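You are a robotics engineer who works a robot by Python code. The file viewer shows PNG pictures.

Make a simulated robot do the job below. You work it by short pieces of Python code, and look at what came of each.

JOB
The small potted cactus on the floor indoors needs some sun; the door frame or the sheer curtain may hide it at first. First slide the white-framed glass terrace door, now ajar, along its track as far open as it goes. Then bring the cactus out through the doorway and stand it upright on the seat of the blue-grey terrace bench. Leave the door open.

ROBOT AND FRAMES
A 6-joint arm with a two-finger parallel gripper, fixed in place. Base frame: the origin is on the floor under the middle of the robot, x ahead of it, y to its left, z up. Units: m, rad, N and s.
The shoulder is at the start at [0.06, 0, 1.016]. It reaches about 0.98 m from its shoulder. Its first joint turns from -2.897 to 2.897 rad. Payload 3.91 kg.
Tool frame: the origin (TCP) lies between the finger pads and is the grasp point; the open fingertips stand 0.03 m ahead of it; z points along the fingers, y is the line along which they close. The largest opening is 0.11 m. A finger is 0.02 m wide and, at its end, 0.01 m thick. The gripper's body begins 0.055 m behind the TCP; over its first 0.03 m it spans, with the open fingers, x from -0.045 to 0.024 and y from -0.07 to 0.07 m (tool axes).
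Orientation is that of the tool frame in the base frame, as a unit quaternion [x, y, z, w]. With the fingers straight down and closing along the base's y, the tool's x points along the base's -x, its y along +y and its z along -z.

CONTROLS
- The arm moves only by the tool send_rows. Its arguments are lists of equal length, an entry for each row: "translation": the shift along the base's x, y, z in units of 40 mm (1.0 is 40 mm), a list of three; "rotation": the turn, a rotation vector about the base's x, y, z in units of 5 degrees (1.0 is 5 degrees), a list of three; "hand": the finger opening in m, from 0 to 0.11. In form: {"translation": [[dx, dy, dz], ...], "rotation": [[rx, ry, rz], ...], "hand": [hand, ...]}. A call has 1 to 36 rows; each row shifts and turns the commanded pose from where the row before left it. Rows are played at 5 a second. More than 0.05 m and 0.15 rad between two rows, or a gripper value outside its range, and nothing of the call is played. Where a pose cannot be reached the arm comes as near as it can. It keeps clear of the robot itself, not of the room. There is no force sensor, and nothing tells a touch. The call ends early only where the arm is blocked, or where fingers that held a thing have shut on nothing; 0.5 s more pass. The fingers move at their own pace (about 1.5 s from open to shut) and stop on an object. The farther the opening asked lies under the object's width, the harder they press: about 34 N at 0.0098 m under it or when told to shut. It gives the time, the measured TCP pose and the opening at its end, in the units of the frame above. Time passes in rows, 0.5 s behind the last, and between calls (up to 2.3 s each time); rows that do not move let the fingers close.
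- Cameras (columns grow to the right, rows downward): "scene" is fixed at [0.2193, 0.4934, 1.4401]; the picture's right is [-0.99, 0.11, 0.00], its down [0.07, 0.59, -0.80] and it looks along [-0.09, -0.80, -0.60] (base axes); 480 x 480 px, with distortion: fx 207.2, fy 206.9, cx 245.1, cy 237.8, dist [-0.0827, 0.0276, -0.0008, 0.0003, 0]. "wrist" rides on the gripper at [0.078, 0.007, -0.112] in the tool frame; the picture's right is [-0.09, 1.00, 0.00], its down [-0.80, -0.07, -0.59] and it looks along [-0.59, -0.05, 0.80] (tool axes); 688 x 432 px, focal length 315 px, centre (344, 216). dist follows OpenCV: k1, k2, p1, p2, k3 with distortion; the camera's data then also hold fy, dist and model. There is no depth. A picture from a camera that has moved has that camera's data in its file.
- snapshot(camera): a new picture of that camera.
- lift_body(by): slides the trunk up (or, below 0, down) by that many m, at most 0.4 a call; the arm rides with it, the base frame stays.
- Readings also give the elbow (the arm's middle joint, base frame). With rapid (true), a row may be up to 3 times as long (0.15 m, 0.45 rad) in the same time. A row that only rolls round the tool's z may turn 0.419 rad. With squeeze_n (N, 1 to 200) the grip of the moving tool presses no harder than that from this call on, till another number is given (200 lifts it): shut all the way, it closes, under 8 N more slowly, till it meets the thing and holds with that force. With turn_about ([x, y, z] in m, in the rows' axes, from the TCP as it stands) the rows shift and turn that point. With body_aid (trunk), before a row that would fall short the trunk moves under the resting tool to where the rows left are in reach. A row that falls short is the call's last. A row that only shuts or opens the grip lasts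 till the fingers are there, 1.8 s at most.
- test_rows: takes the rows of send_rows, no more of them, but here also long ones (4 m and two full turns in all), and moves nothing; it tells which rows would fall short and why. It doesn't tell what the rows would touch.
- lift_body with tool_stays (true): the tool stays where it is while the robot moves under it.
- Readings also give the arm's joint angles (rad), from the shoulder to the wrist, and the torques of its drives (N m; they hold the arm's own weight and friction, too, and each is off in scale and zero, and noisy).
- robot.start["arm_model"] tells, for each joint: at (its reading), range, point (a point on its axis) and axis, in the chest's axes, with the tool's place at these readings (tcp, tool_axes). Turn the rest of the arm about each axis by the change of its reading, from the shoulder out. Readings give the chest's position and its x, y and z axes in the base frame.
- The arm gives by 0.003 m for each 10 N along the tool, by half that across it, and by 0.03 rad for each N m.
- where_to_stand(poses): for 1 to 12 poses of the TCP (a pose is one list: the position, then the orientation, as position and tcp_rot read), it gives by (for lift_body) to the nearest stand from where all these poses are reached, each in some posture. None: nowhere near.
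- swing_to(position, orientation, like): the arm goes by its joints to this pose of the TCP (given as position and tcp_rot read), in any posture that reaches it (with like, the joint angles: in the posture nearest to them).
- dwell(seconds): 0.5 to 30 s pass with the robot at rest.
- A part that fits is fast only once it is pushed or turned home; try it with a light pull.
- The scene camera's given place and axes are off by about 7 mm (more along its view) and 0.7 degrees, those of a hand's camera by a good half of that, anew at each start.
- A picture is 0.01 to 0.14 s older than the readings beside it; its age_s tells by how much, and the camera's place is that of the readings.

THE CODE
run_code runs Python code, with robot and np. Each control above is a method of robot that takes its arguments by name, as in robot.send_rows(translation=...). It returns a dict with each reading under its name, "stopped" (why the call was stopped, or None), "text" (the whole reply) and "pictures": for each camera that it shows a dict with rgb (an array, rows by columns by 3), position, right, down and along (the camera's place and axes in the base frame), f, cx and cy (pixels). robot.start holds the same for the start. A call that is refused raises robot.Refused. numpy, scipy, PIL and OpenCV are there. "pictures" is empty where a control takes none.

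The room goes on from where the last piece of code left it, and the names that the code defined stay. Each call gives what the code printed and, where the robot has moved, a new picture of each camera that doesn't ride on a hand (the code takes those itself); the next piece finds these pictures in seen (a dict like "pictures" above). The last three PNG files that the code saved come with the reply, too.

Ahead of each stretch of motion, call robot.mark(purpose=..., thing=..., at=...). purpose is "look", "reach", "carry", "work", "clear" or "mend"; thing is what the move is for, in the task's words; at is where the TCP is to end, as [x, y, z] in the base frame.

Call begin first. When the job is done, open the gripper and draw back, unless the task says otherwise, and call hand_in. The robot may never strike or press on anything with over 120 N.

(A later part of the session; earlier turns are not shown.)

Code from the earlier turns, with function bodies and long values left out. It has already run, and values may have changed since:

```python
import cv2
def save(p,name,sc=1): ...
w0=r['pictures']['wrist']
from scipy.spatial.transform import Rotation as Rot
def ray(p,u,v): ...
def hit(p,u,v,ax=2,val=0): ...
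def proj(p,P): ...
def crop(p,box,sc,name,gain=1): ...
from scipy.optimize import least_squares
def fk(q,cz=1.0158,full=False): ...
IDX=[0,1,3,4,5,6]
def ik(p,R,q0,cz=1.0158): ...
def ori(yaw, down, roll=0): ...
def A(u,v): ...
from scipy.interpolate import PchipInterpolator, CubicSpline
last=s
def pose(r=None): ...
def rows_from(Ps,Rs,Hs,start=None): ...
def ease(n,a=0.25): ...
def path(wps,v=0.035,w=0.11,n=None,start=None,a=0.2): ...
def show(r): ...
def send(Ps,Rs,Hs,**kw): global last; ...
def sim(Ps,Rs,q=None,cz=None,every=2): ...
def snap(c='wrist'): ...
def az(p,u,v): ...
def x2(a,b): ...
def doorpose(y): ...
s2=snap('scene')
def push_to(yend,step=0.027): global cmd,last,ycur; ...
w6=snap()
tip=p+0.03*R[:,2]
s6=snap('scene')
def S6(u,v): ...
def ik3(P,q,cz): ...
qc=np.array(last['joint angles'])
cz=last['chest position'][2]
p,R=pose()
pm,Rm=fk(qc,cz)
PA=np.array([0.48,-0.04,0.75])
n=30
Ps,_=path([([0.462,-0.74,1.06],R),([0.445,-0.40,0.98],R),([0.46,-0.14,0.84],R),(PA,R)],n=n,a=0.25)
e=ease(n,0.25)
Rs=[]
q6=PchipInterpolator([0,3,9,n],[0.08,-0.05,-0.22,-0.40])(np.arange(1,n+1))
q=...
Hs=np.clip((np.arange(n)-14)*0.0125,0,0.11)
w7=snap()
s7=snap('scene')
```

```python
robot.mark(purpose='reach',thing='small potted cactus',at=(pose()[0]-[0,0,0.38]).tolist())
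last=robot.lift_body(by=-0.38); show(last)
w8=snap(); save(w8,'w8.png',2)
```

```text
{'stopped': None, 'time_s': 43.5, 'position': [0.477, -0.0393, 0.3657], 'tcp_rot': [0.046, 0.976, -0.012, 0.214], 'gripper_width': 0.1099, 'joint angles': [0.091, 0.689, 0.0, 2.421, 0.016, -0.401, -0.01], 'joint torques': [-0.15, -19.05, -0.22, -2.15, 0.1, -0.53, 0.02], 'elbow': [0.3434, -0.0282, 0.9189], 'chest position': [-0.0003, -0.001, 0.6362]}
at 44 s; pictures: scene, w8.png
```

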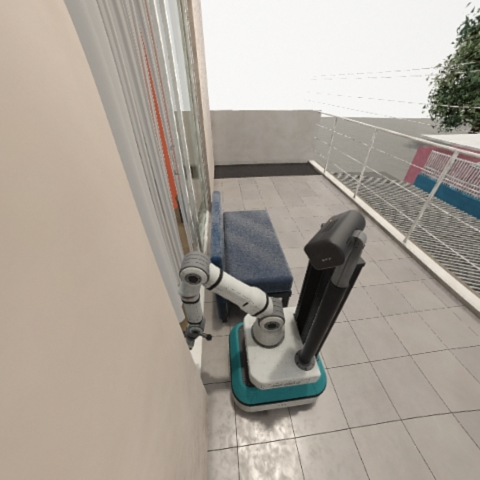

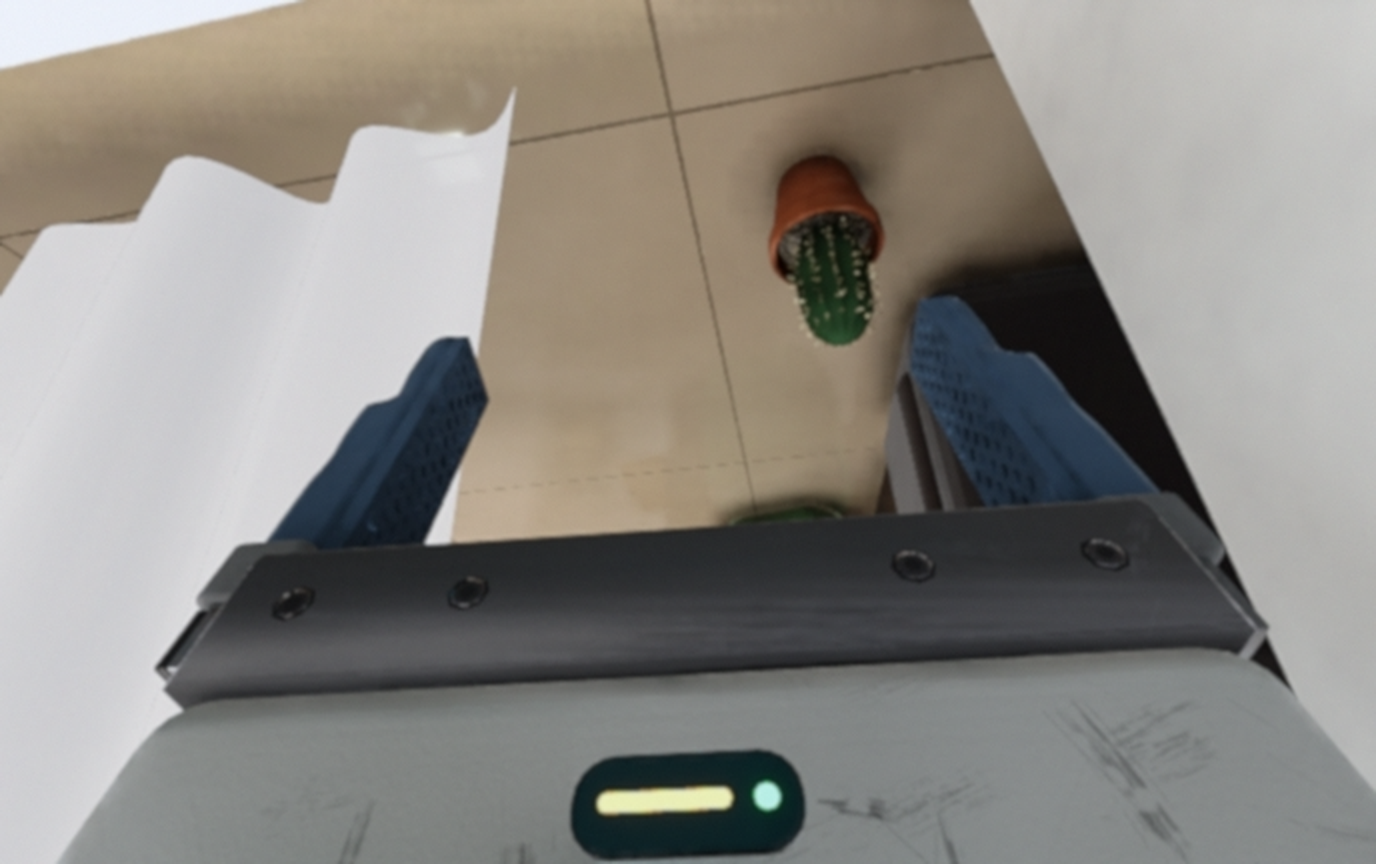

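```python
def tri(obs):
    M=np.zeros((3,3)); b=np.zeros(3)
    for p,u,v in obs:
        o,d=ray(p,u,v); N=np.eye(3)-np.outer(d,d); M+=N; b+=N@o
    X=np.linalg.solve(M,b); return X,[(proj(p,X)-[u,v]).round(1) for p,u,v in obs]
print('tile cross',tri([(w7,730/2,279/2),(w8,746/2,462/2)]))
print('top',tri([(w7,784/2,36/2),(w8,839/2,330/2)]))
print('jamb',x2(az(w8,1100/2,290/2),az(w0,*A(890,602))),'curtain',x2(az(w8,500/2,200/2),az(w0,*A(200,660))))
crop(w8,(370,65,460,185),10,'a.png',1.5)
s8=snap('scene'); crop(s8,(195,180,315,340),8,'b.png',1.3)
```

```text
tile cross (array([ 1.2559, -0.0728,  0.0013]), [array([0., 0.]), array([-0.,  0.])])
top (array([0.748 , 0.0336, 0.1474]), [array([-0.3,  0.1]), array([ 0.3, -0.1])])
jamb [0.5597 0.0991] curtain [ 0.5918 -0.161 ]
at 44 s; pictures: a.png, b.png
```

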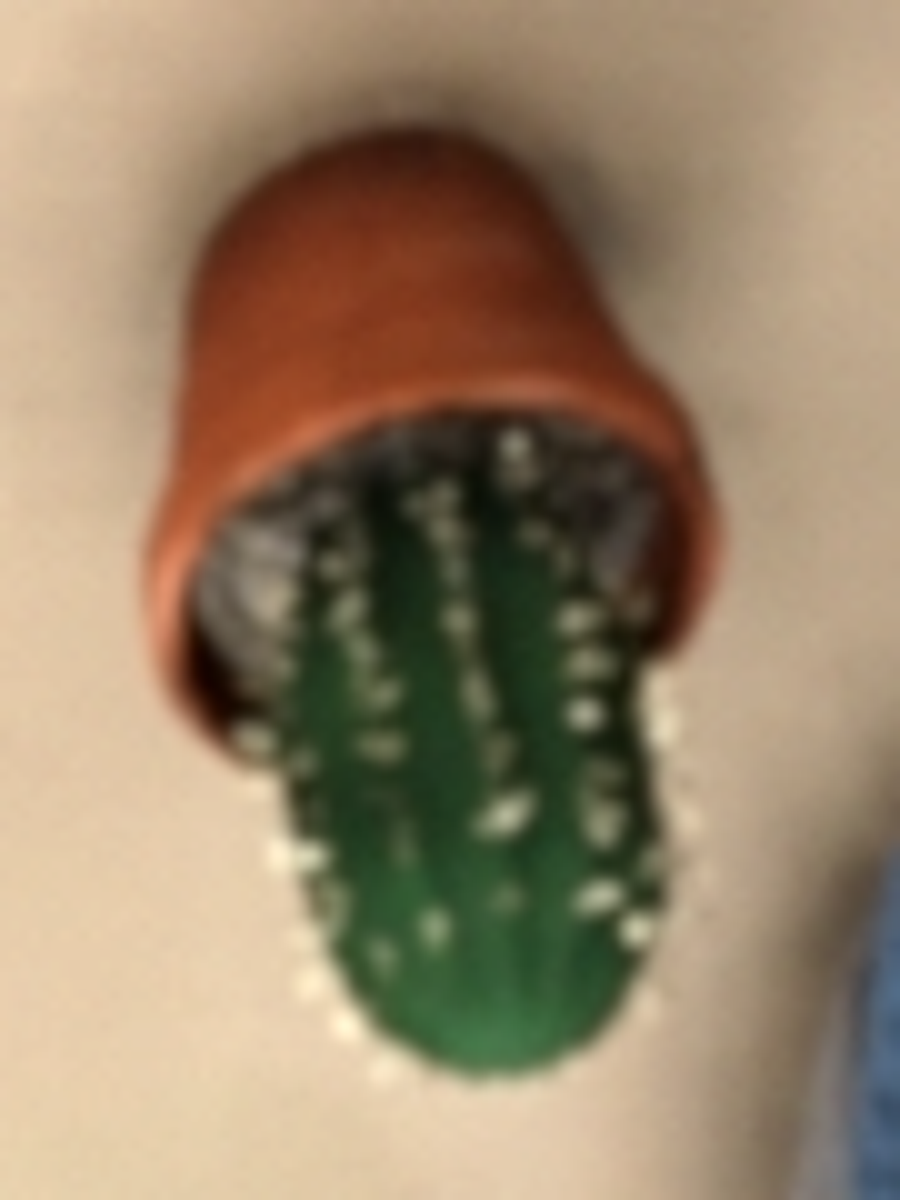

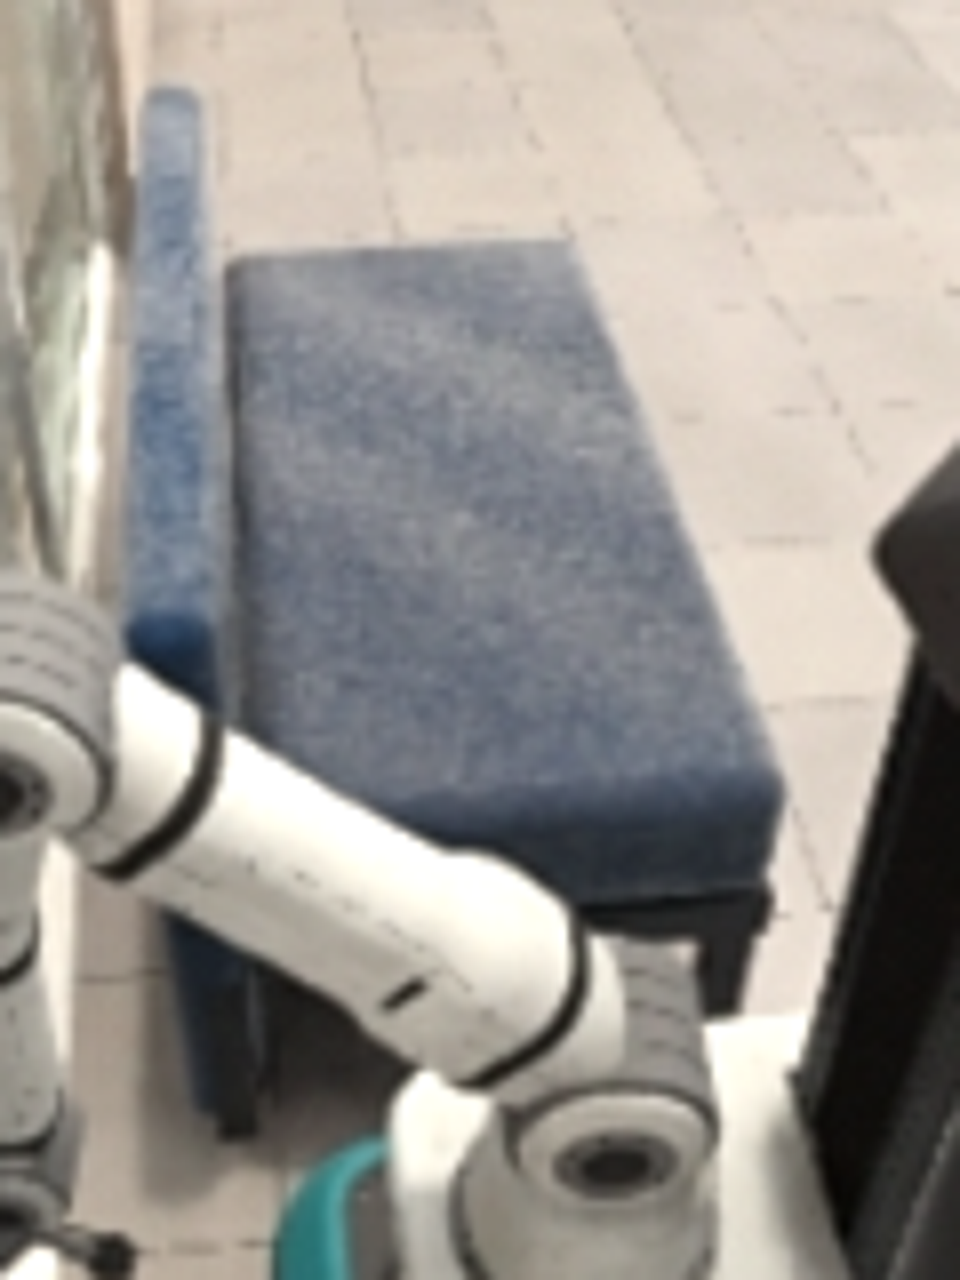

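```python
def C8(u,v): return (370+u/10,65+v/10)
def circ(p,pts,z):
    X=np.array([hit(p,*q,2,z)[:2] for q in pts])
    o=least_squares(lambda c:np.linalg.norm(X-c[:2],axis=1)-c[2],np.r_[X.mean(0)+[0.01,0],0.03]); return o.x,np.abs(o.fun).max()
foot=[C8(*q) for q in [(192,290),(215,225),(270,170),(340,135),(410,125),(480,138),(535,185)]]
rim=[C8(*q) for q in [(143,600),(160,690),(230,765),(680,655),(722,550),(700,460),(620,392),(520,372),(400,385),(280,440),(190,510)]]
print('foot',circ(w8,foot,0.001))
for z in (0.055,0.06,0.065,0.07,0.075): print(z,circ(w8,rim,z))
print('w0',[hit(w0,418.3,104.5,2,z) for z in (0.05,0.065)])
print('bin',hit(w8,930/2,285/2),hit(w8,1080/2,255/2),'sill',hit(w8,300/2,0),hit(w8,0,68/2))
```

```text
foot (array([0.7411, 0.0337, 0.0299]), np.float64(0.00013566880695086922))
0.055 (array([0.7616, 0.0365, 0.0472]), np.float64(0.0009583616789129029))
0.06 (array([0.7563, 0.0358, 0.0466]), np.float64(0.0009456916341952573))
0.065 (array([0.751 , 0.035 , 0.0459]), np.float64(0.0009330215896011032))
0.07 (array([0.7457, 0.0342, 0.0453]), np.float64(0.0009203515446821256))
0.075 (array([0.7404, 0.0335, 0.0447]), np.float64(0.0009076815000261321))
w0 [array([0.745 , 0.0325, 0.05  ]), array([0.7402, 0.0295, 0.065 ])]
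bin [0.8915 0.1508 0.    ] [0.878  0.2895 0.    ] sill [ 0.5332 -0.283   0.    ] [ 0.5326 -0.5067 -0.    ]
at 44 s; pictures: none, as the robot has not moved
```

```python
RG_=ori(15,30); G=np.array([0.742,0.0337,0.061]); PG=G-0.012*RG_[:,2]; PPG=PG-0.075*RG_[:,2]
Ps,Rs=path([(PPG,RG_)],v=0.03,a=0.25)
_=sim(list(Ps)+[PG],list(Rs)+[RG_])
t=robot.test_rows(**rows_from(list(Ps)+[PG],list(Rs)+[RG_],[0.11]*(len(Ps)+1)))['text']; print(t)
if 'every row' in t:
    robot.mark(purpose='reach',thing='small potted cactus',at=PPG.tolist())
    send(Ps,Rs,0.11); print(PPG)
    w9=snap(); save(w9,'w9.png',2)
```

```text
0 [ 0.4793 -0.0387  0.3626] [ 0.09  0.7   2.42  0.01 -0.42 -0.01] err 0.0000 elb [ 0.346 -0.026  0.917] wr [ 0.393 -0.03   0.548]
2 [ 0.4975 -0.0336  0.3379] [ 0.08  0.8   2.37 -0.04 -0.52  0.01] err 0.0000 elb [ 0.371 -0.027  0.889] wr [ 0.4   -0.029  0.518]
4 [ 0.5305 -0.0244  0.2931] [ 0.08  0.96  2.27 -0.1  -0.69  0.02] err 0.0000 elb [ 0.409 -0.028  0.834] wr [ 0.414 -0.028  0.462]
6 [ 0.5646 -0.0149  0.2467] [ 0.07  1.13  2.13 -0.15 -0.83  0.01] err 0.0000 elb [ 0.437 -0.028  0.774] wr [ 0.431 -0.028  0.402]
8 [ 0.5987 -0.0054  0.2003] [ 0.07  1.29  1.96 -0.21 -0.93  0.  ] err 0.0000 elb [ 0.454 -0.029  0.712] wr [ 0.45  -0.028  0.34 ]
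10 [0.6328 0.0041 0.154 ] [ 0.07  1.45  1.77 -0.26 -1.   -0.  ] err 0.0000 elb [ 0.461 -0.029  0.648] wr [ 0.472 -0.03   0.276]
12 [0.6601 0.0117 0.1169] [ 0.07  1.58  1.58 -0.32 -1.03  0.  ] err 0.0000 elb [ 0.459 -0.029  0.595] wr [ 0.491 -0.031  0.224]
14 [0.6692 0.0142 0.1045] [ 0.07  1.63  1.51 -0.33 -1.04  0.  ] err 0.0000 elb [ 0.456 -0.029  0.577] wr [ 0.498 -0.032  0.207]
15 [0.732 0.031 0.067] [ 0.03  1.76  1.17 -0.34 -0.84  0.08] err 0.0000 elb [ 0.445 -0.012  0.523] wr [ 0.56  -0.015  0.17 ]
every row is in reach
{'stopped': None, 'time_s': 47.0, 'position': [0.669, 0.0147, 0.1035], 'tcp_rot': [-0.113, 0.859, 0.063, 0.495], 'gripper_width': 0.1099, 'joint angles': [0.07, 1.627, 0.0, 1.503, -0.33, -1.035, 0.0], 'joint torques': [0.04, -28.12, -0.45, -2.92, 0.06, -0.82, 0.08], 'elbow': [0.4577, -0.0273, 0.5762], 'chest position': [-0.0003, -0.001, 0.6364]}
[0.6692 0.0142 0.1045]
at 47 s; pictures: scene, w9.png
```

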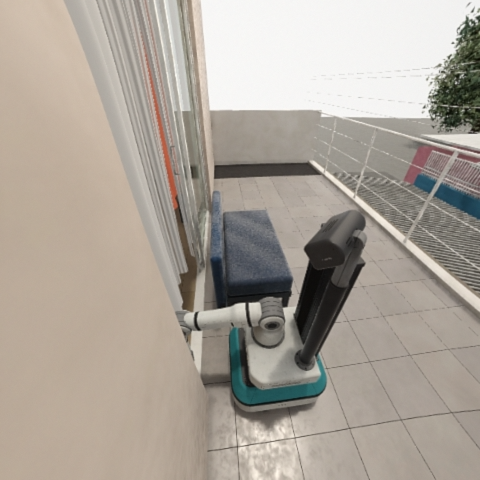

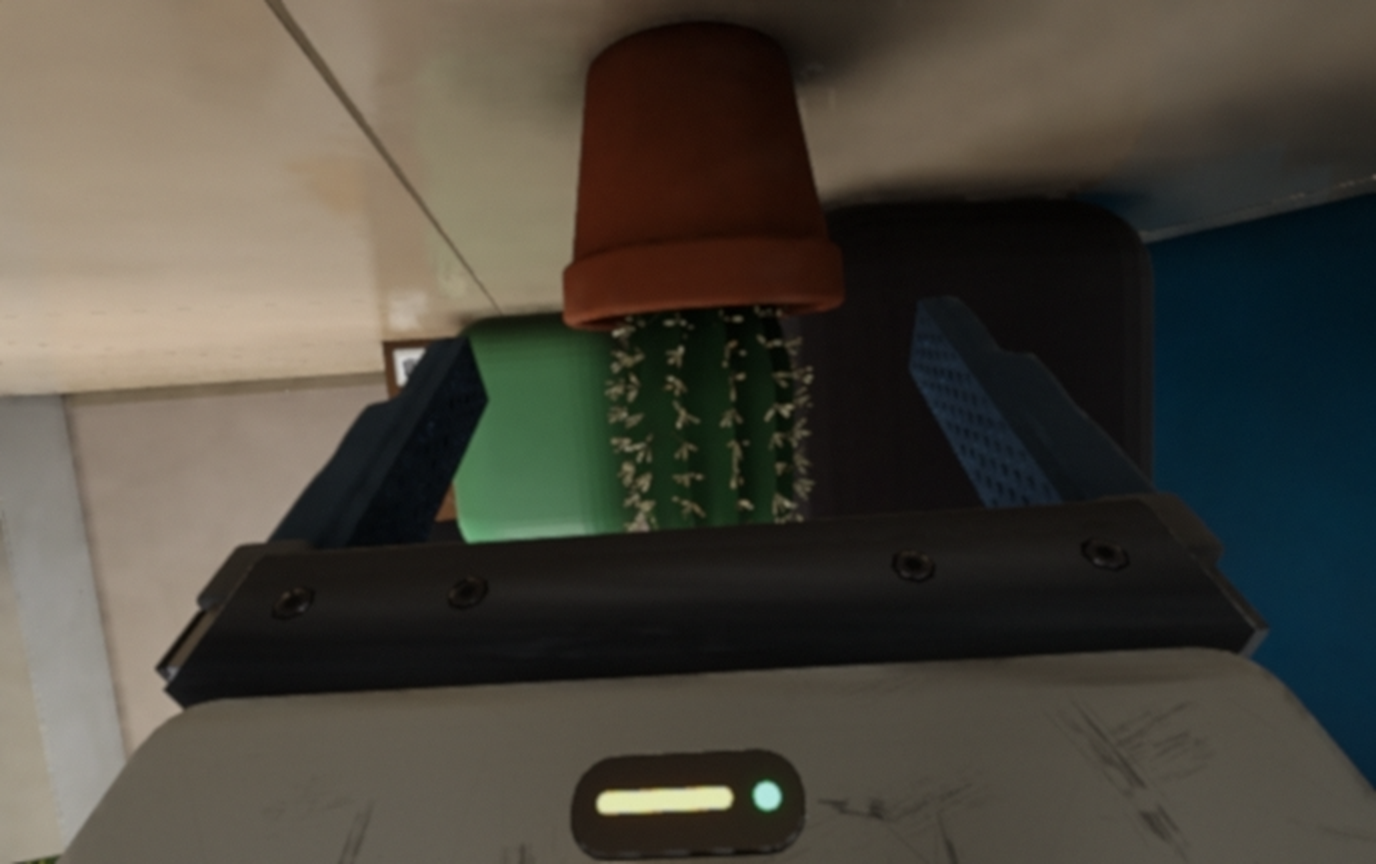

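```python
print('foot',circ(w9,[(u/2,v/2) for u,v in [(588,70),(605,50),(645,29),(700,21),(750,26),(778,42),(788,58)]],0.001))
def plane_hit(p,u,v,P0,nrm):
    o,d=ray(p,u,v); return o+d*((P0-o)@nrm)/(d@nrm)
h=np.array([np.cos(np.radians(15)),np.sin(np.radians(15)),0])
for u,v in [(564,270),(564,322),(842,250),(843,303),(612,400),(805,400)]:
    X=plane_hit(w9,u/2,v/2,G,h); print(X,(X-G)@RG_[:,1])
p,R=pose()
for x in (0.01,-0.01):
    for y in (-0.055,0.055): print('tip',x,y,2*proj(w9,p+R@[x,y,0.03]))
```

```text
foot (array([0.7408, 0.0382, 0.0312]), np.float64(0.0004582747687597276))
[ 0.7525 -0.0055  0.0579] -0.04053807113370346
[ 0.7529 -0.007   0.0747] -0.04214660463186474
[0.729  0.0822 0.0588] 0.05019710624094258
[0.7291 0.0817 0.0756] 0.049742662962572355
[0.7493 0.0063 0.1017] -0.028353116254179727
[0.7327 0.0683 0.1062] 0.035864802127439824
tip 0.01 -0.055 [463.4591 333.6485]
tip 0.01 0.055 [912.6275 297.1277]
tip -0.01 -0.055 [485.8659 400.5402]
tip -0.01 0.055 [903.1532 369.0645]
at 47 s; pictures: none, as the robot has not moved
```

```python
G=np.array([0.7405,0.0367,0.064]); PG=G-0.012*RG_[:,2]
Ps,Rs=path([(PG,RG_)],n=7,a=0.3)
robot.mark(purpose='reach',thing='small potted cactus',at=PG.tolist())
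send(list(Ps)+[PG],list(Rs)+[RG_],[0.11]*7+[0.0]); print(PG)
grasp_read=last
w10=snap(); crop(w10,(0,0,688,432),2,'w10.png',1.5)
```

```text
{'stopped': None, 'time_s': 50.4, 'position': [0.7305, 0.0331, 0.0717], 'tcp_rot': [-0.113, 0.857, 0.066, 0.498], 'gripper_width': 0.0886, 'joint angles': [0.026, 1.752, 0.0, 1.183, -0.335, -0.859, 0.077], 'joint torques': [-0.23, -30.95, -0.3, -5.91, 0.2, -1.15, 0.02], 'elbow': [0.4457, -0.0129, 0.5239], 'chest position': [-0.0001, -0.001, 0.6364]}
[0.7305 0.034  0.07  ]
at 50 s; pictures: scene, w10.png
```

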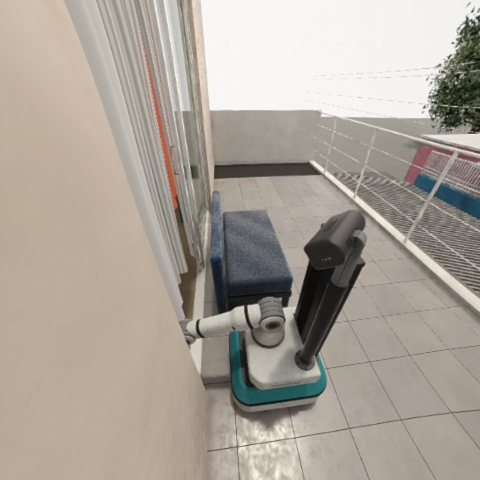

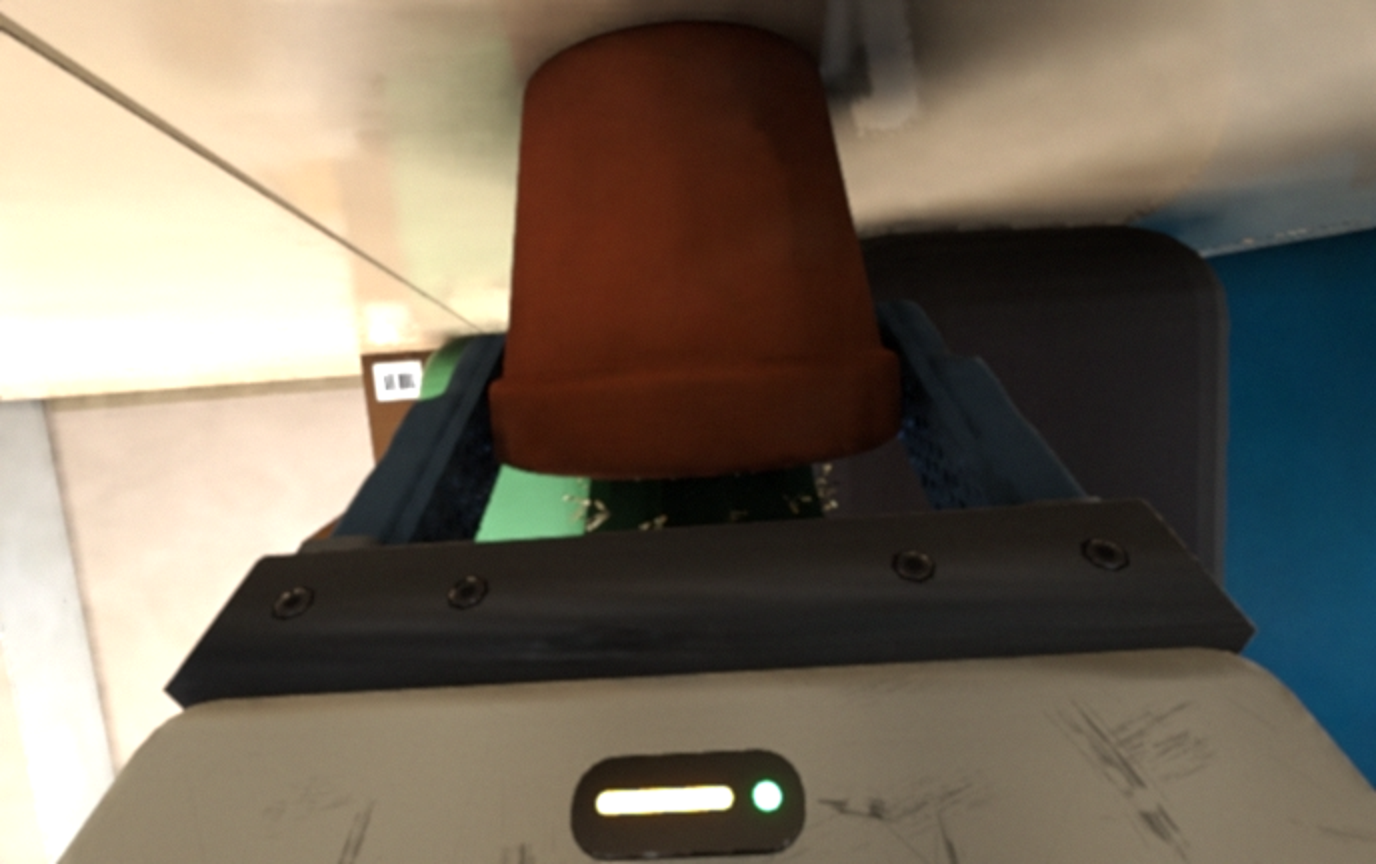

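```python
pg,Rg=pose()
def Ry(yaw): return Rot.from_euler('z',yaw-15,degrees=True).as_matrix()@Rg
PB=np.array([0.527,-0.035,0.42])
Ps,Rs=path([(pg+[-0.008,-0.002,0.035],Rg),([0.66,0.005,0.20],Ry(10)),([0.575,-0.027,0.32],Ry(1)),(PB,Ry(-4))],v=0.028,a=0.25)
qs=sim(Ps,Rs)
for P,Q in list(zip(Ps,Rs))[::2]: print([ (P+Q@[0,y,z])[:2].round(3) for y,z in [(0.07,-0.055),(0.07,-0.12),(-0.07,-0.055),(-0.06,0.03)]])
t=robot.test_rows(**rows_from(Ps,Rs,[0]*len(Ps)))['text']; print(t)
if 'every row' in t:
    robot.mark(purpose='carry',thing='small potted cactus',at=PB.tolist())
    send(Ps,Rs,0.0)
    w11=snap(); save(w11,'w11.png',2)
```

```text
0 [0.7301 0.033  0.0745] [ 0.02  1.74  1.2  -0.33 -0.86  0.08] err 0.0000 elb [ 0.448 -0.01   0.531] wr [ 0.558 -0.013  0.176]
2 [0.7255 0.032  0.0963] [ 0.03  1.68  1.29 -0.33 -0.89  0.06] err 0.0000 elb [ 0.453 -0.012  0.556] wr [ 0.554 -0.014  0.198]
4 [0.7089 0.0261 0.1348] [ 0.03  1.57  1.47 -0.29 -0.95  0.03] err 0.0000 elb [ 0.46  -0.013  0.6  ] wr [ 0.536 -0.016  0.236]
6 [0.6762 0.0118 0.1784] [ 0.05  1.44  1.69 -0.25 -1.05  0.  ] err 0.0000 elb [ 0.461 -0.021  0.65 ] wr [ 0.502 -0.023  0.28 ]
8 [ 0.6443 -0.0015  0.222 ] [ 0.07  1.33  1.88 -0.2  -1.12 -0.02] err 0.0000 elb [ 0.457 -0.027  0.695] wr [ 0.468 -0.028  0.323]
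10 [ 0.6118 -0.0149  0.2651] [ 0.08  1.22  2.06 -0.16 -1.19 -0.02] err 0.0000 elb [ 0.447 -0.032  0.738] wr [ 0.434 -0.031  0.367]
12 [ 0.5813 -0.0255  0.3094] [ 0.09  1.11  2.22 -0.11 -1.23 -0.02] err 0.0000 elb [ 0.433 -0.034  0.782] wr [ 0.403 -0.031  0.411]
14 [ 0.5553 -0.0312  0.3568] [ 0.09  0.98  2.36 -0.07 -1.25 -0.01] err 0.0000 elb [ 0.412 -0.032  0.829] wr [ 0.377 -0.029  0.458]
16 [ 0.5366 -0.0343  0.3969] [ 0.08  0.86  2.46 -0.03 -1.23 -0.01] err 0.0000 elb [ 0.386 -0.028  0.869] wr [ 0.359 -0.025  0.498]
18 [ 0.528  -0.035   0.4174] [ 0.08  0.79  2.5  -0.01 -1.21 -0.  ] err 0.0000 elb [ 0.371 -0.025  0.89 ] wr [ 0.35  -0.023  0.519]
19 [ 0.527 -0.035  0.42 ] [ 0.08  0.78  2.51 -0.01 -1.21 -0.  ] err 0.0000 elb [ 0.369 -0.024  0.893] wr [ 0.349 -0.023  0.521]
[array([0.666, 0.088]), array([0.611, 0.074]), array([ 0.702, -0.047]), array([ 0.771, -0.018])]
[array([0.661, 0.087]), array([0.607, 0.072]), array([ 0.698, -0.048]), array([ 0.766, -0.019])]
[array([0.646, 0.083]), array([0.591, 0.07 ]), array([ 0.679, -0.053]), array([ 0.748, -0.026])]
[array([0.616, 0.071]), array([0.56, 0.06]), array([ 0.643, -0.066]), array([ 0.713, -0.042])]
[array([0.587, 0.061]), array([0.531, 0.053]), array([ 0.607, -0.078]), array([ 0.679, -0.057])]
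[array([0.558, 0.051]), array([0.502, 0.046]), array([ 0.57 , -0.089]), array([ 0.643, -0.072])]
[array([0.531, 0.043]), array([0.475, 0.041]), array([ 0.536, -0.097]), array([ 0.609, -0.085])]
[array([0.509, 0.04 ]), array([0.452, 0.04 ]), array([ 0.506, -0.1  ]), array([ 0.58 , -0.092])]
[array([0.492, 0.038]), array([0.436, 0.041]), array([ 0.485, -0.102]), array([ 0.56 , -0.095])]
[array([0.485, 0.038]), array([0.429, 0.042]), array([ 0.476, -0.102]), array([ 0.55 , -0.097])]
every row is in reach
{'stopped': None, 'time_s': 54.7, 'position': [0.5277, -0.0341, 0.4187], 'tcp_rot': [0.028, 0.864, -0.017, 0.502], 'gripper_width': 0.0886, 'joint angles': [0.079, 0.787, 0.0, 2.508, -0.014, -1.21, -0.003], 'joint torques': [-0.03, -22.18, -0.32, -1.98, 0.07, -1.4, 0.0], 'elbow': [0.3681, -0.0227, 0.8924], 'chest position': [-0.0002, -0.001, 0.6364]}
at 55 s; pictures: scene, w11.png
```

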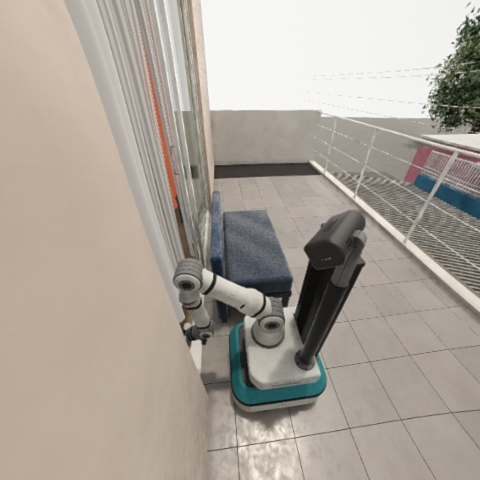

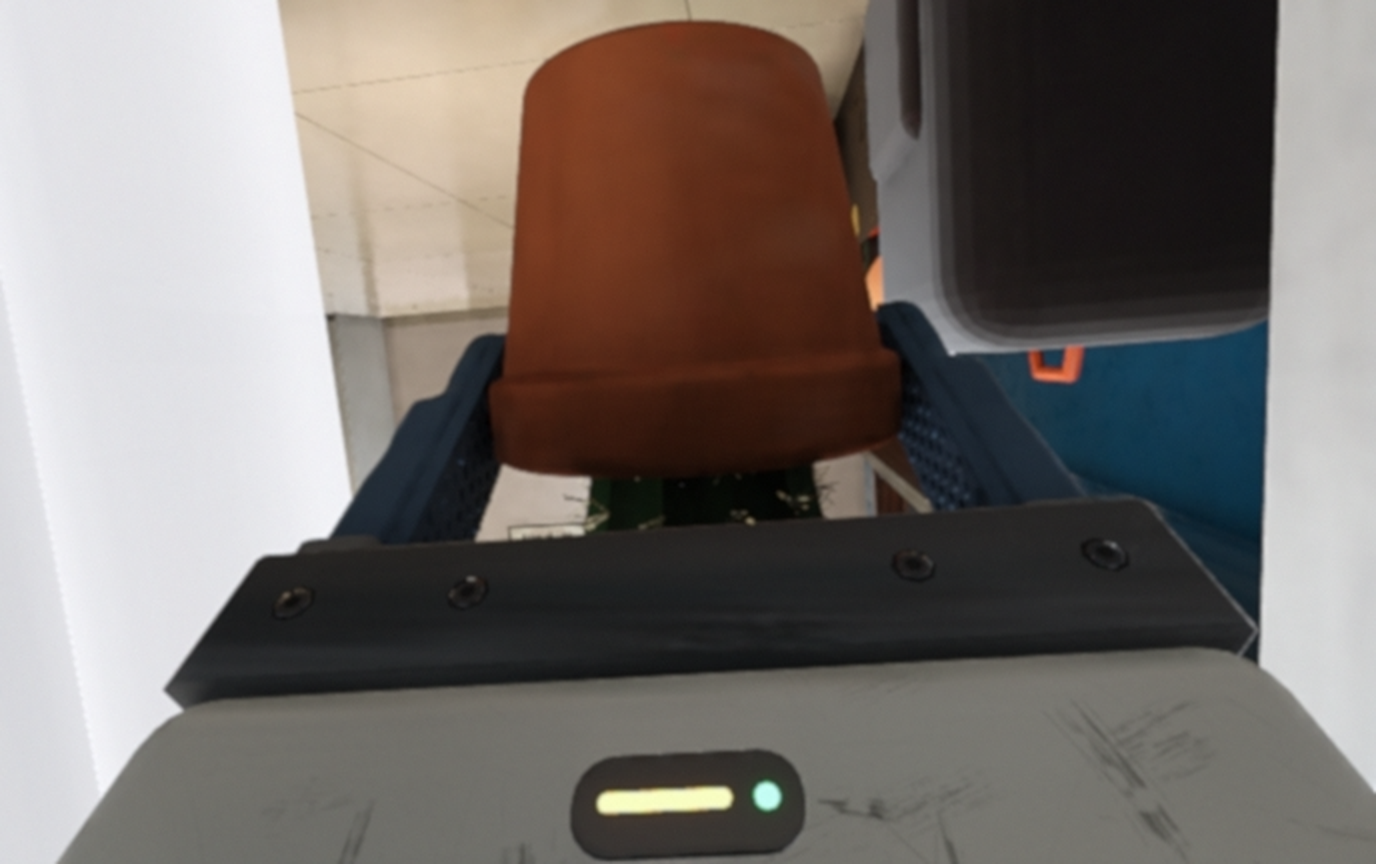

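```python
s11=snap('scene')
robot.mark(purpose='carry',thing='small potted cactus',at=(pose()[0]+[0,0,0.4]).tolist())
last=robot.lift_body(by=0.4); show(last)
def S8(u,v): return (195+u/8,180+v/8)
print('leg',hit(s8,*S8(238,1138)))
print('door edge floor',hit(s6,160+238/6,130+852/6),'fixed',hit(s6,160+262/6,130+828/6))
for z in (0.40,0.44,0.47): print(z,[hit(s8,*S8(u,v),2,z).round(3) for u,v in [(228,262),(572,240),(780,780),(400,815)]])
for z in (0.65,0.68,0.72): print(z,[hit(s8,*S8(u,v),2,z).round(3) for u,v in [(145,92),(200,90),(128,625),(210,620)]])
```

```text
{'stopped': None, 'time_s': 60.5, 'position': [0.5283, -0.0341, 0.8189], 'tcp_rot': [0.027, 0.864, -0.016, 0.503], 'gripper_width': 0.0886, 'joint angles': [0.079, 0.789, 0.0, 2.508, -0.014, -1.211, -0.003], 'joint torques': [-0.37, -22.82, -0.39, -1.92, 0.15, -1.38, 0.03], 'elbow': [0.3689, -0.0251, 1.2911], 'chest position': [-0.0003, -0.0002, 1.0362]}
leg [ 0.2751 -0.3791  0.    ]
door edge floor [ 0.4942 -0.934   0.    ] fixed [ 0.4582 -0.9845  0.    ]
0.4 [array([ 0.228, -1.342,  0.4  ]), array([-0.213, -1.349,  0.4  ]), array([-0.205, -0.415,  0.4  ]), array([ 0.116, -0.414,  0.4  ])]
0.44 [array([ 0.228, -1.272,  0.44 ]), array([-0.197, -1.278,  0.44 ]), array([-0.189, -0.38 ,  0.44 ]), array([ 0.12 , -0.379,  0.44 ])]
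0.47 [array([ 0.228, -1.219,  0.47 ]), array([-0.184, -1.225,  0.47 ]), array([-0.177, -0.354,  0.47 ]), array([ 0.123, -0.353,  0.47 ])]
0.65 [array([ 0.31 , -1.308,  0.65 ]), array([ 0.247, -1.305,  0.65 ]), array([ 0.312, -0.392,  0.65 ]), array([ 0.254, -0.391,  0.65 ])]
0.68 [array([ 0.307, -1.239,  0.68 ]), array([ 0.246, -1.237,  0.68 ]), array([ 0.309, -0.359,  0.68 ]), array([ 0.253, -0.358,  0.68 ])]
0.72 [array([ 0.302, -1.148,  0.72 ]), array([ 0.244, -1.146,  0.72 ]), array([ 0.304, -0.314,  0.72 ]), array([ 0.251, -0.313,  0.72 ])]
at 61 s; pictures: scene
```

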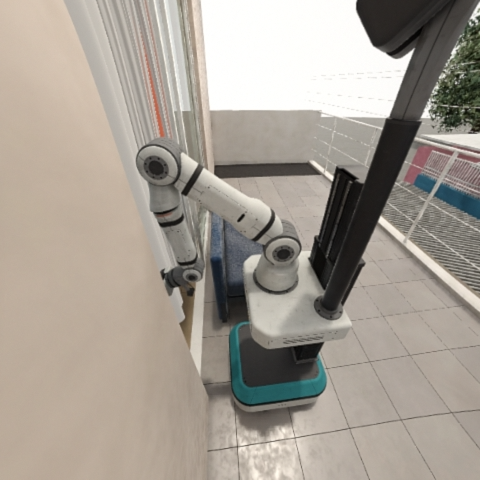

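```python
def cyl(a,r,z): return (np.array([0.06+r*np.cos(np.radians(a)),r*np.sin(np.radians(a)),z]),Ry(a))
wps=[cyl(-15,0.467,0.82),cyl(-28,0.472,0.82),cyl(-42,0.487,0.82),cyl(-56,0.51,0.82),cyl(-69,0.535,0.815),cyl(-79,0.565,0.785),cyl(-86,0.59,0.70),cyl(-89,0.60,0.575)]
Ps,Rs=path(wps,v=0.034,a=0.2); print(len(Ps))
qs=sim(Ps,Rs,every=3)
t=robot.test_rows(**rows_from(Ps,Rs,[0]*len(Ps)))['text']; print(t)
if 'every row' in t:
    robot.mark(purpose='carry',thing='small potted cactus',at=Ps[-1].tolist())
    send(Ps,Rs,0.0)
    w12=snap(); save(w12,'w12.png',2)
    s12=snap('scene'); crop(s12,(195,180,315,340),8,'b.png',1.3)
```

```text
34
0 [ 0.528  -0.0365  0.8189] [ 0.08  0.79  2.51 -0.01 -1.21 -0.  ] err 0.0000 elb [ 0.369 -0.026  1.292] wr [ 0.35  -0.024  0.92 ]
3 [ 0.5218 -0.0728  0.8196] [ 0.16  0.79  2.51 -0.01 -1.21 -0.  ] err 0.0000 elb [ 0.366 -0.049  1.292] wr [ 0.346 -0.046  0.921]
6 [ 0.5026 -0.151   0.82  ] [ 0.33  0.78  2.51  0.   -1.21  0.  ] err 0.0000 elb [ 0.353 -0.1    1.293] wr [ 0.334 -0.094  0.921]
9 [ 0.4669 -0.2441  0.82  ] [ 0.54  0.78  2.49 -0.   -1.19  0.  ] err 0.0000 elb [ 0.325 -0.159  1.293] wr [ 0.314 -0.153  0.921]
12 [ 0.4184 -0.3313  0.82  ] [ 0.75  0.78  2.46  0.   -1.15  0.  ] err 0.0000 elb [ 0.287 -0.21   1.293] wr [ 0.287 -0.211  0.921]
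15 [ 0.357  -0.4104  0.82  ] [ 0.94  0.78  2.41 -0.   -1.1   0.  ] err 0.0000 elb [ 0.241 -0.251  1.293] wr [ 0.252 -0.266  0.921]
18 [ 0.2825 -0.4767  0.8175] [ 1.13  0.8   2.35 -0.   -1.06  0.  ] err 0.0000 elb [ 0.192 -0.284  1.289] wr [ 0.207 -0.316  0.919]
21 [ 0.2011 -0.5343  0.8016] [ 1.32  0.85  2.26 -0.01 -1.02  0.  ] err 0.0000 elb [ 0.142 -0.316  1.272] wr [ 0.154 -0.362  0.903]
24 [ 0.13   -0.5749  0.749 ] [ 1.45  1.    2.13 -0.02 -1.04  0.  ] err 0.0000 elb [ 0.102 -0.356  1.22 ] wr [ 0.106 -0.398  0.85 ]
27 [ 0.0877 -0.5939  0.6636] [ 1.53  1.23  1.95 -0.01 -1.08  0.  ] err 0.0000 elb [ 0.077 -0.39   1.136] wr [ 0.078 -0.416  0.765]
30 [ 0.0725 -0.5995  0.5984] [ 1.55  1.39  1.8  -0.01 -1.1   0.  ] err 0.0000 elb [ 0.067 -0.401  1.071] wr [ 0.068 -0.421  0.7  ]
33 [ 0.0705 -0.5999  0.575 ] [ 1.55  1.45  1.74 -0.   -1.1   0.  ] err 0.0000 elb [ 0.067 -0.402  1.048] wr [ 0.067 -0.422  0.676]
every row is in reach
{'stopped': None, 'time_s': 67.6, 'position': [0.0691, -0.6003, 0.5745], 'tcp_rot': [0.608, 0.615, -0.35, 0.36], 'gripper_width': 0.0886, 'joint angles': [1.555, 1.447, 0.0, 1.742, -0.003, -1.1, 0.009], 'joint torques': [-0.27, -30.51, -0.32, -3.14, 0.15, -1.34, 0.03], 'elbow': [0.0655, -0.4033, 1.0472], 'chest position': [-0.0007, -0.0006, 1.0363]}
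at 68 s; pictures: scene, w12.png, b.png
```

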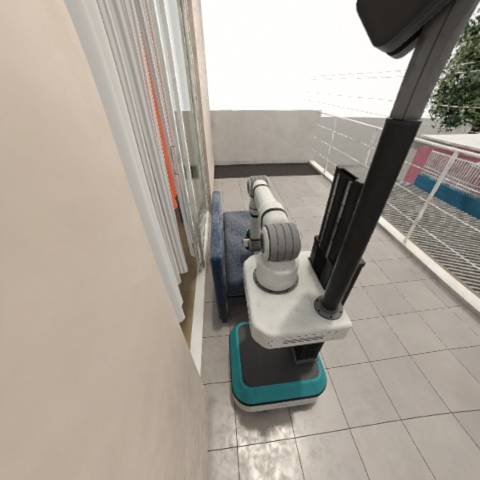

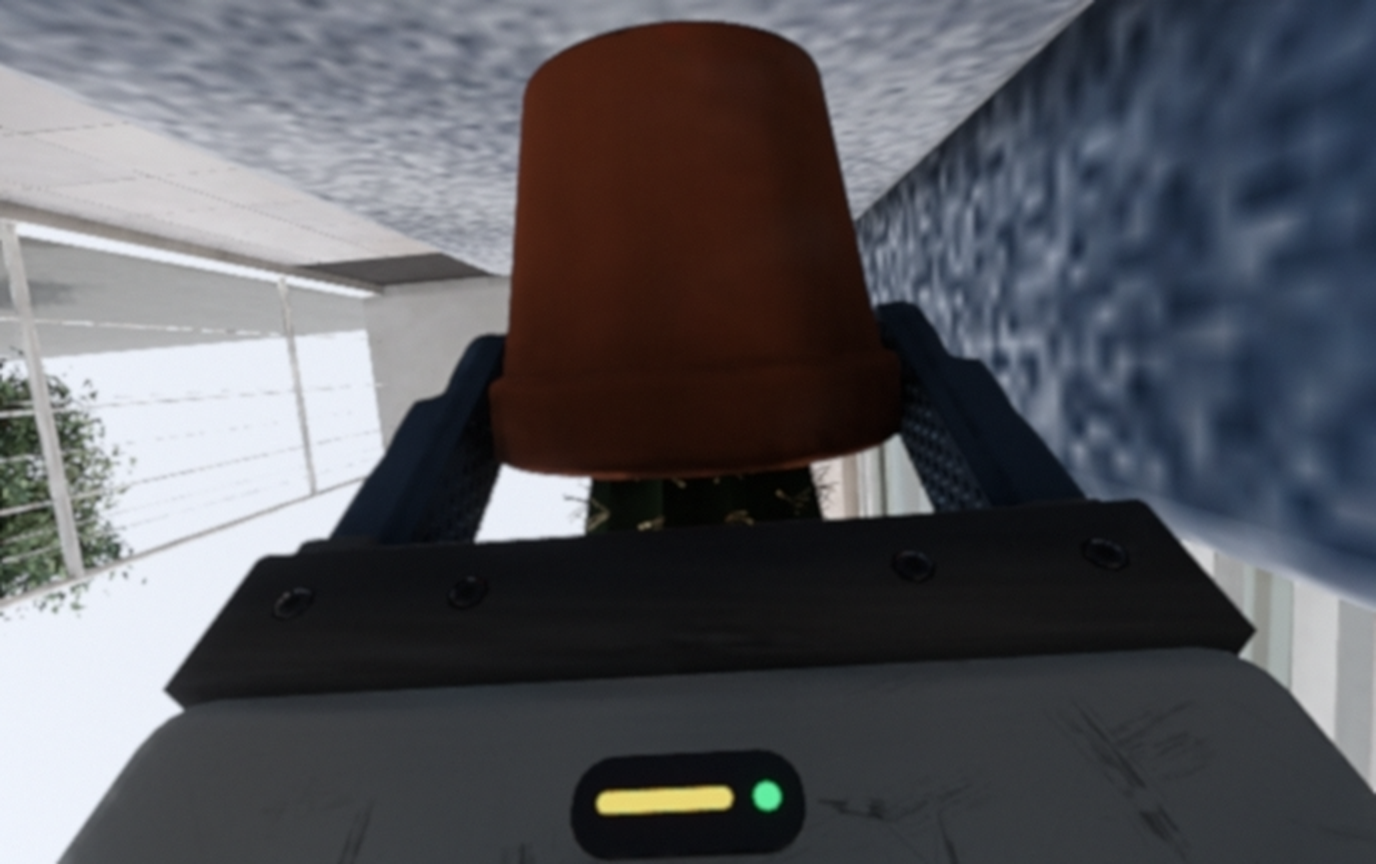

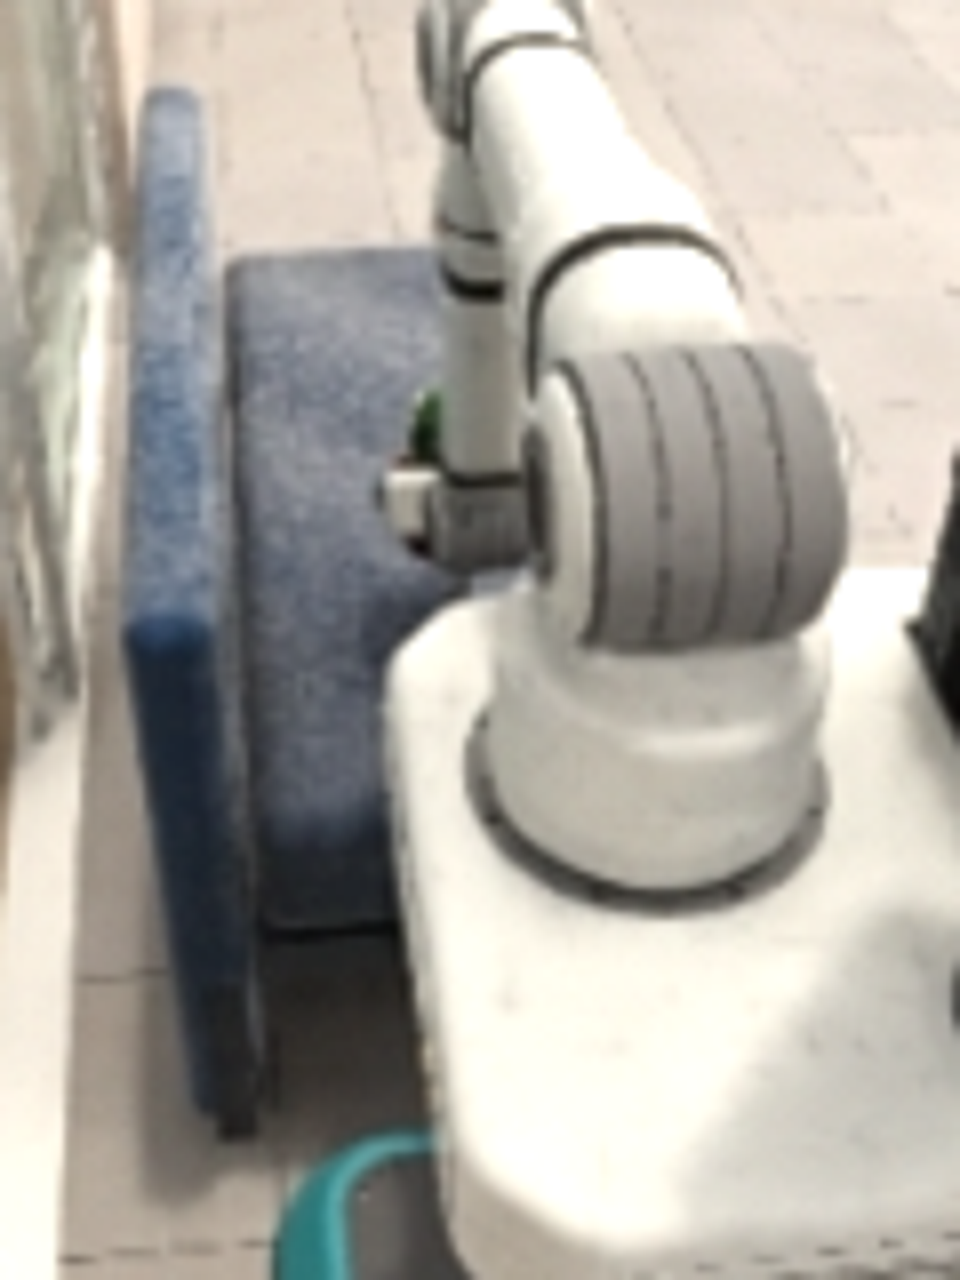

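```python
print(w12['position'])
print('far front corner',tri([(w12,492/2,275/2),(s8,*S8(570,242))]))
for z in (0.43,0.44,0.45,0.46,0.47):
    print(z,'front w',[hit(w12,u/2,v/2,2,z)[:2].round(3) for u,v in [(0,65),(300,192),(490,274)]],'s',[hit(s8,*S8(u,v),2,z)[:2].round(3) for u,v in [(690,540),(575,245)]],'back w',[hit(w12,u/2,v/2,2,z)[:2].round(3) for u,v in [(1092,0),(858,217)]])
```

```text
[ 0.076  -0.4656  0.5614]
far front corner (array([-0.194 , -1.2876,  0.4328]), [array([-1. , -0.2]), array([-0.2, -0.1])])
0.43 front w [array([-0.181, -0.71 ]), array([-0.185, -0.892]), array([-0.198, -1.3  ])] s [array([-0.198, -0.7  ]), array([-0.202, -1.283])] back w [array([ 0.245, -0.747]), array([ 0.245, -1.149])]
0.44 front w [array([-0.161, -0.691]), array([-0.165, -0.86 ]), array([-0.177, -1.237])] s [array([-0.193, -0.688]), array([-0.198, -1.265])] back w [array([ 0.232, -0.726]), array([ 0.232, -1.097])]
0.45 front w [array([-0.142, -0.673]), array([-0.145, -0.828]), array([-0.156, -1.173])] s [array([-0.189, -0.676]), array([-0.194, -1.248])] back w [array([ 0.219, -0.704]), array([ 0.219, -1.045])]
0.46 front w [array([-0.122, -0.654]), array([-0.125, -0.795]), array([-0.135, -1.11 ])] s [array([-0.185, -0.665]), array([-0.189, -1.23 ])] back w [array([ 0.206, -0.683]), array([ 0.206, -0.993])]
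0.47 front w [array([-0.103, -0.636]), array([-0.105, -0.763]), array([-0.115, -1.046])] s [array([-0.181, -0.653]), array([-0.185, -1.212])] back w [array([ 0.193, -0.661]), array([ 0.193, -0.941])]
at 68 s; pictures: none, as the robot has not moved
```

```python
PH,RH=cyl(-89,0.60,0.514)
cmd=(Ps[-1],Rs[-1])
Ps,Rs=path([(PH,RH)],n=5,a=0.3,start=cmd)
robot.mark(purpose='carry',thing='small potted cactus',at=[PH[0],PH[1],0.502])
last=robot.send_rows(**rows_from(Ps,Rs,[0]*5,start=cmd)); show(last); cmd=(PH,RH)
w13=snap(); save(w13,'w13.png',2)
def ortho(p,z,xs,ys):
    X,Y=np.meshgrid(xs,ys); d=np.stack([X,Y,np.full_like(X,z)],-1)-p['position']
    c=d@p['along']; u=p['cx']+p['f']*(d@p['right'])/c-0.5; v=p['cy']+p['f']*(d@p['down'])/c-0.5
    g=cv2.remap(np.asarray(p['rgb']).astype(np.float32).mean(2),u.astype(np.float32),v.astype(np.float32),cv2.INTER_LINEAR,borderMode=cv2.BORDER_REPLICATE)
    m=(v>2)&(u>2)&((u<245)|(u>432))
    return cv2.GaussianBlur(g,(0,0),1.5)-cv2.GaussianBlur(g,(0,0),6),m
xs=np.arange(-0.14,0.21,0.001); ys=np.arange(-0.88,-0.65,0.001)
for z in np.arange(0.412,0.446,0.002):
    a,ma=ortho(w12,z,xs,ys); b,mb=ortho(w13,z,xs,ys); m=ma&mb; print(round(z,3),round(np.corrcoef(a[m],b[m])[0,1],3))
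```

```text
{'stopped': None, 'time_s': 69.0, 'position': [0.0689, -0.6002, 0.5127], 'tcp_rot': [0.608, 0.615, -0.35, 0.36], 'gripper_width': 0.0886, 'joint angles': [1.557, 1.6, 0.0, 1.578, -0.003, -1.089, 0.009], 'joint torques': [0.02, -30.4, -0.42, -3.13, 0.06, -1.37, 0.04], 'elbow': [0.0671, -0.4001, 0.9882], 'chest position': [-0.0008, -0.0006, 1.0363]}
0.412 -0.043
0.414 -0.05
0.416 -0.039
0.418 -0.011
0.42 0.026
0.422 0.053
0.424 0.076
0.426 0.06
0.428 0.026
0.43 -0.013
0.432 -0.061
0.434 -0.1
0.436 0.001
0.438 0.441
0.44 0.711
0.442 0.275
0.444 -0.115
0.446 -0.042
at 69 s; pictures: scene, w13.png
```

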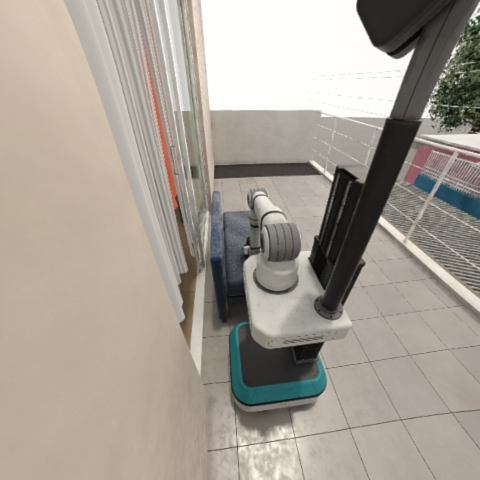

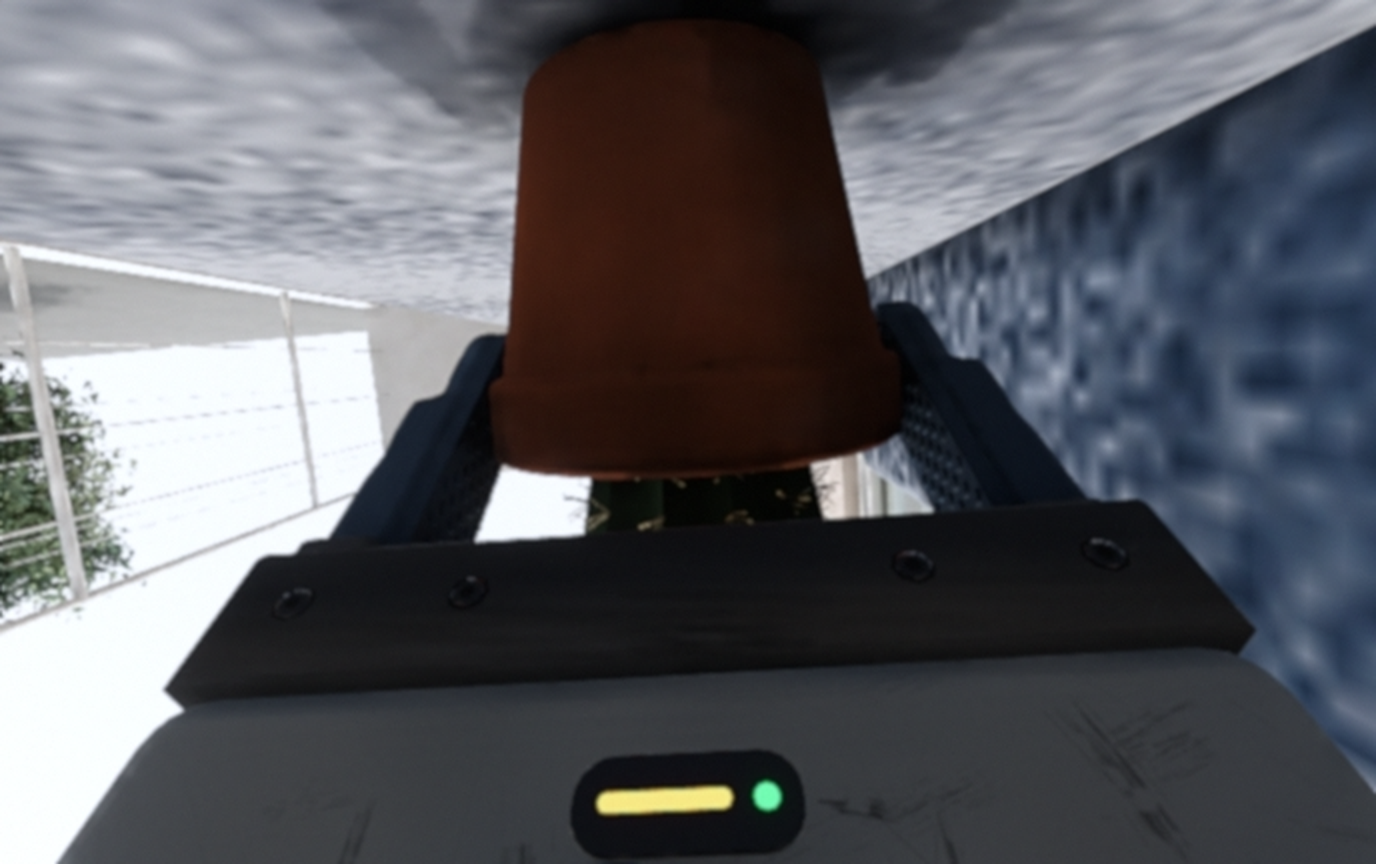

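```python
PD=PH-[0,0,0.004]
robot.mark(purpose='carry',thing='small potted cactus',at=PD.tolist())
last=robot.send_rows(**rows_from([PH-[0,0,0.0025],PD],[RH,RH],[0,0],start=cmd)); show(last); cmd=(PD,RH)
w14=snap(); crop(w14,(200,0,490,270),4,'w14.png',1.6)
```

```text
{'stopped': None, 'time_s': 69.8, 'position': [0.0706, -0.6015, 0.5093], 'tcp_rot': [0.608, 0.615, -0.35, 0.36], 'gripper_width': 0.0886, 'joint angles': [1.553, 1.611, 0.0, 1.567, -0.002, -1.089, 0.009], 'joint torques': [-0.03, -30.19, -0.36, -3.11, 0.09, -1.47, 0.03], 'elbow': [0.0688, -0.4014, 0.9799], 'chest position': [-0.0007, -0.0006, 1.0362]}
at 70 s; pictures: scene, w14.png
```

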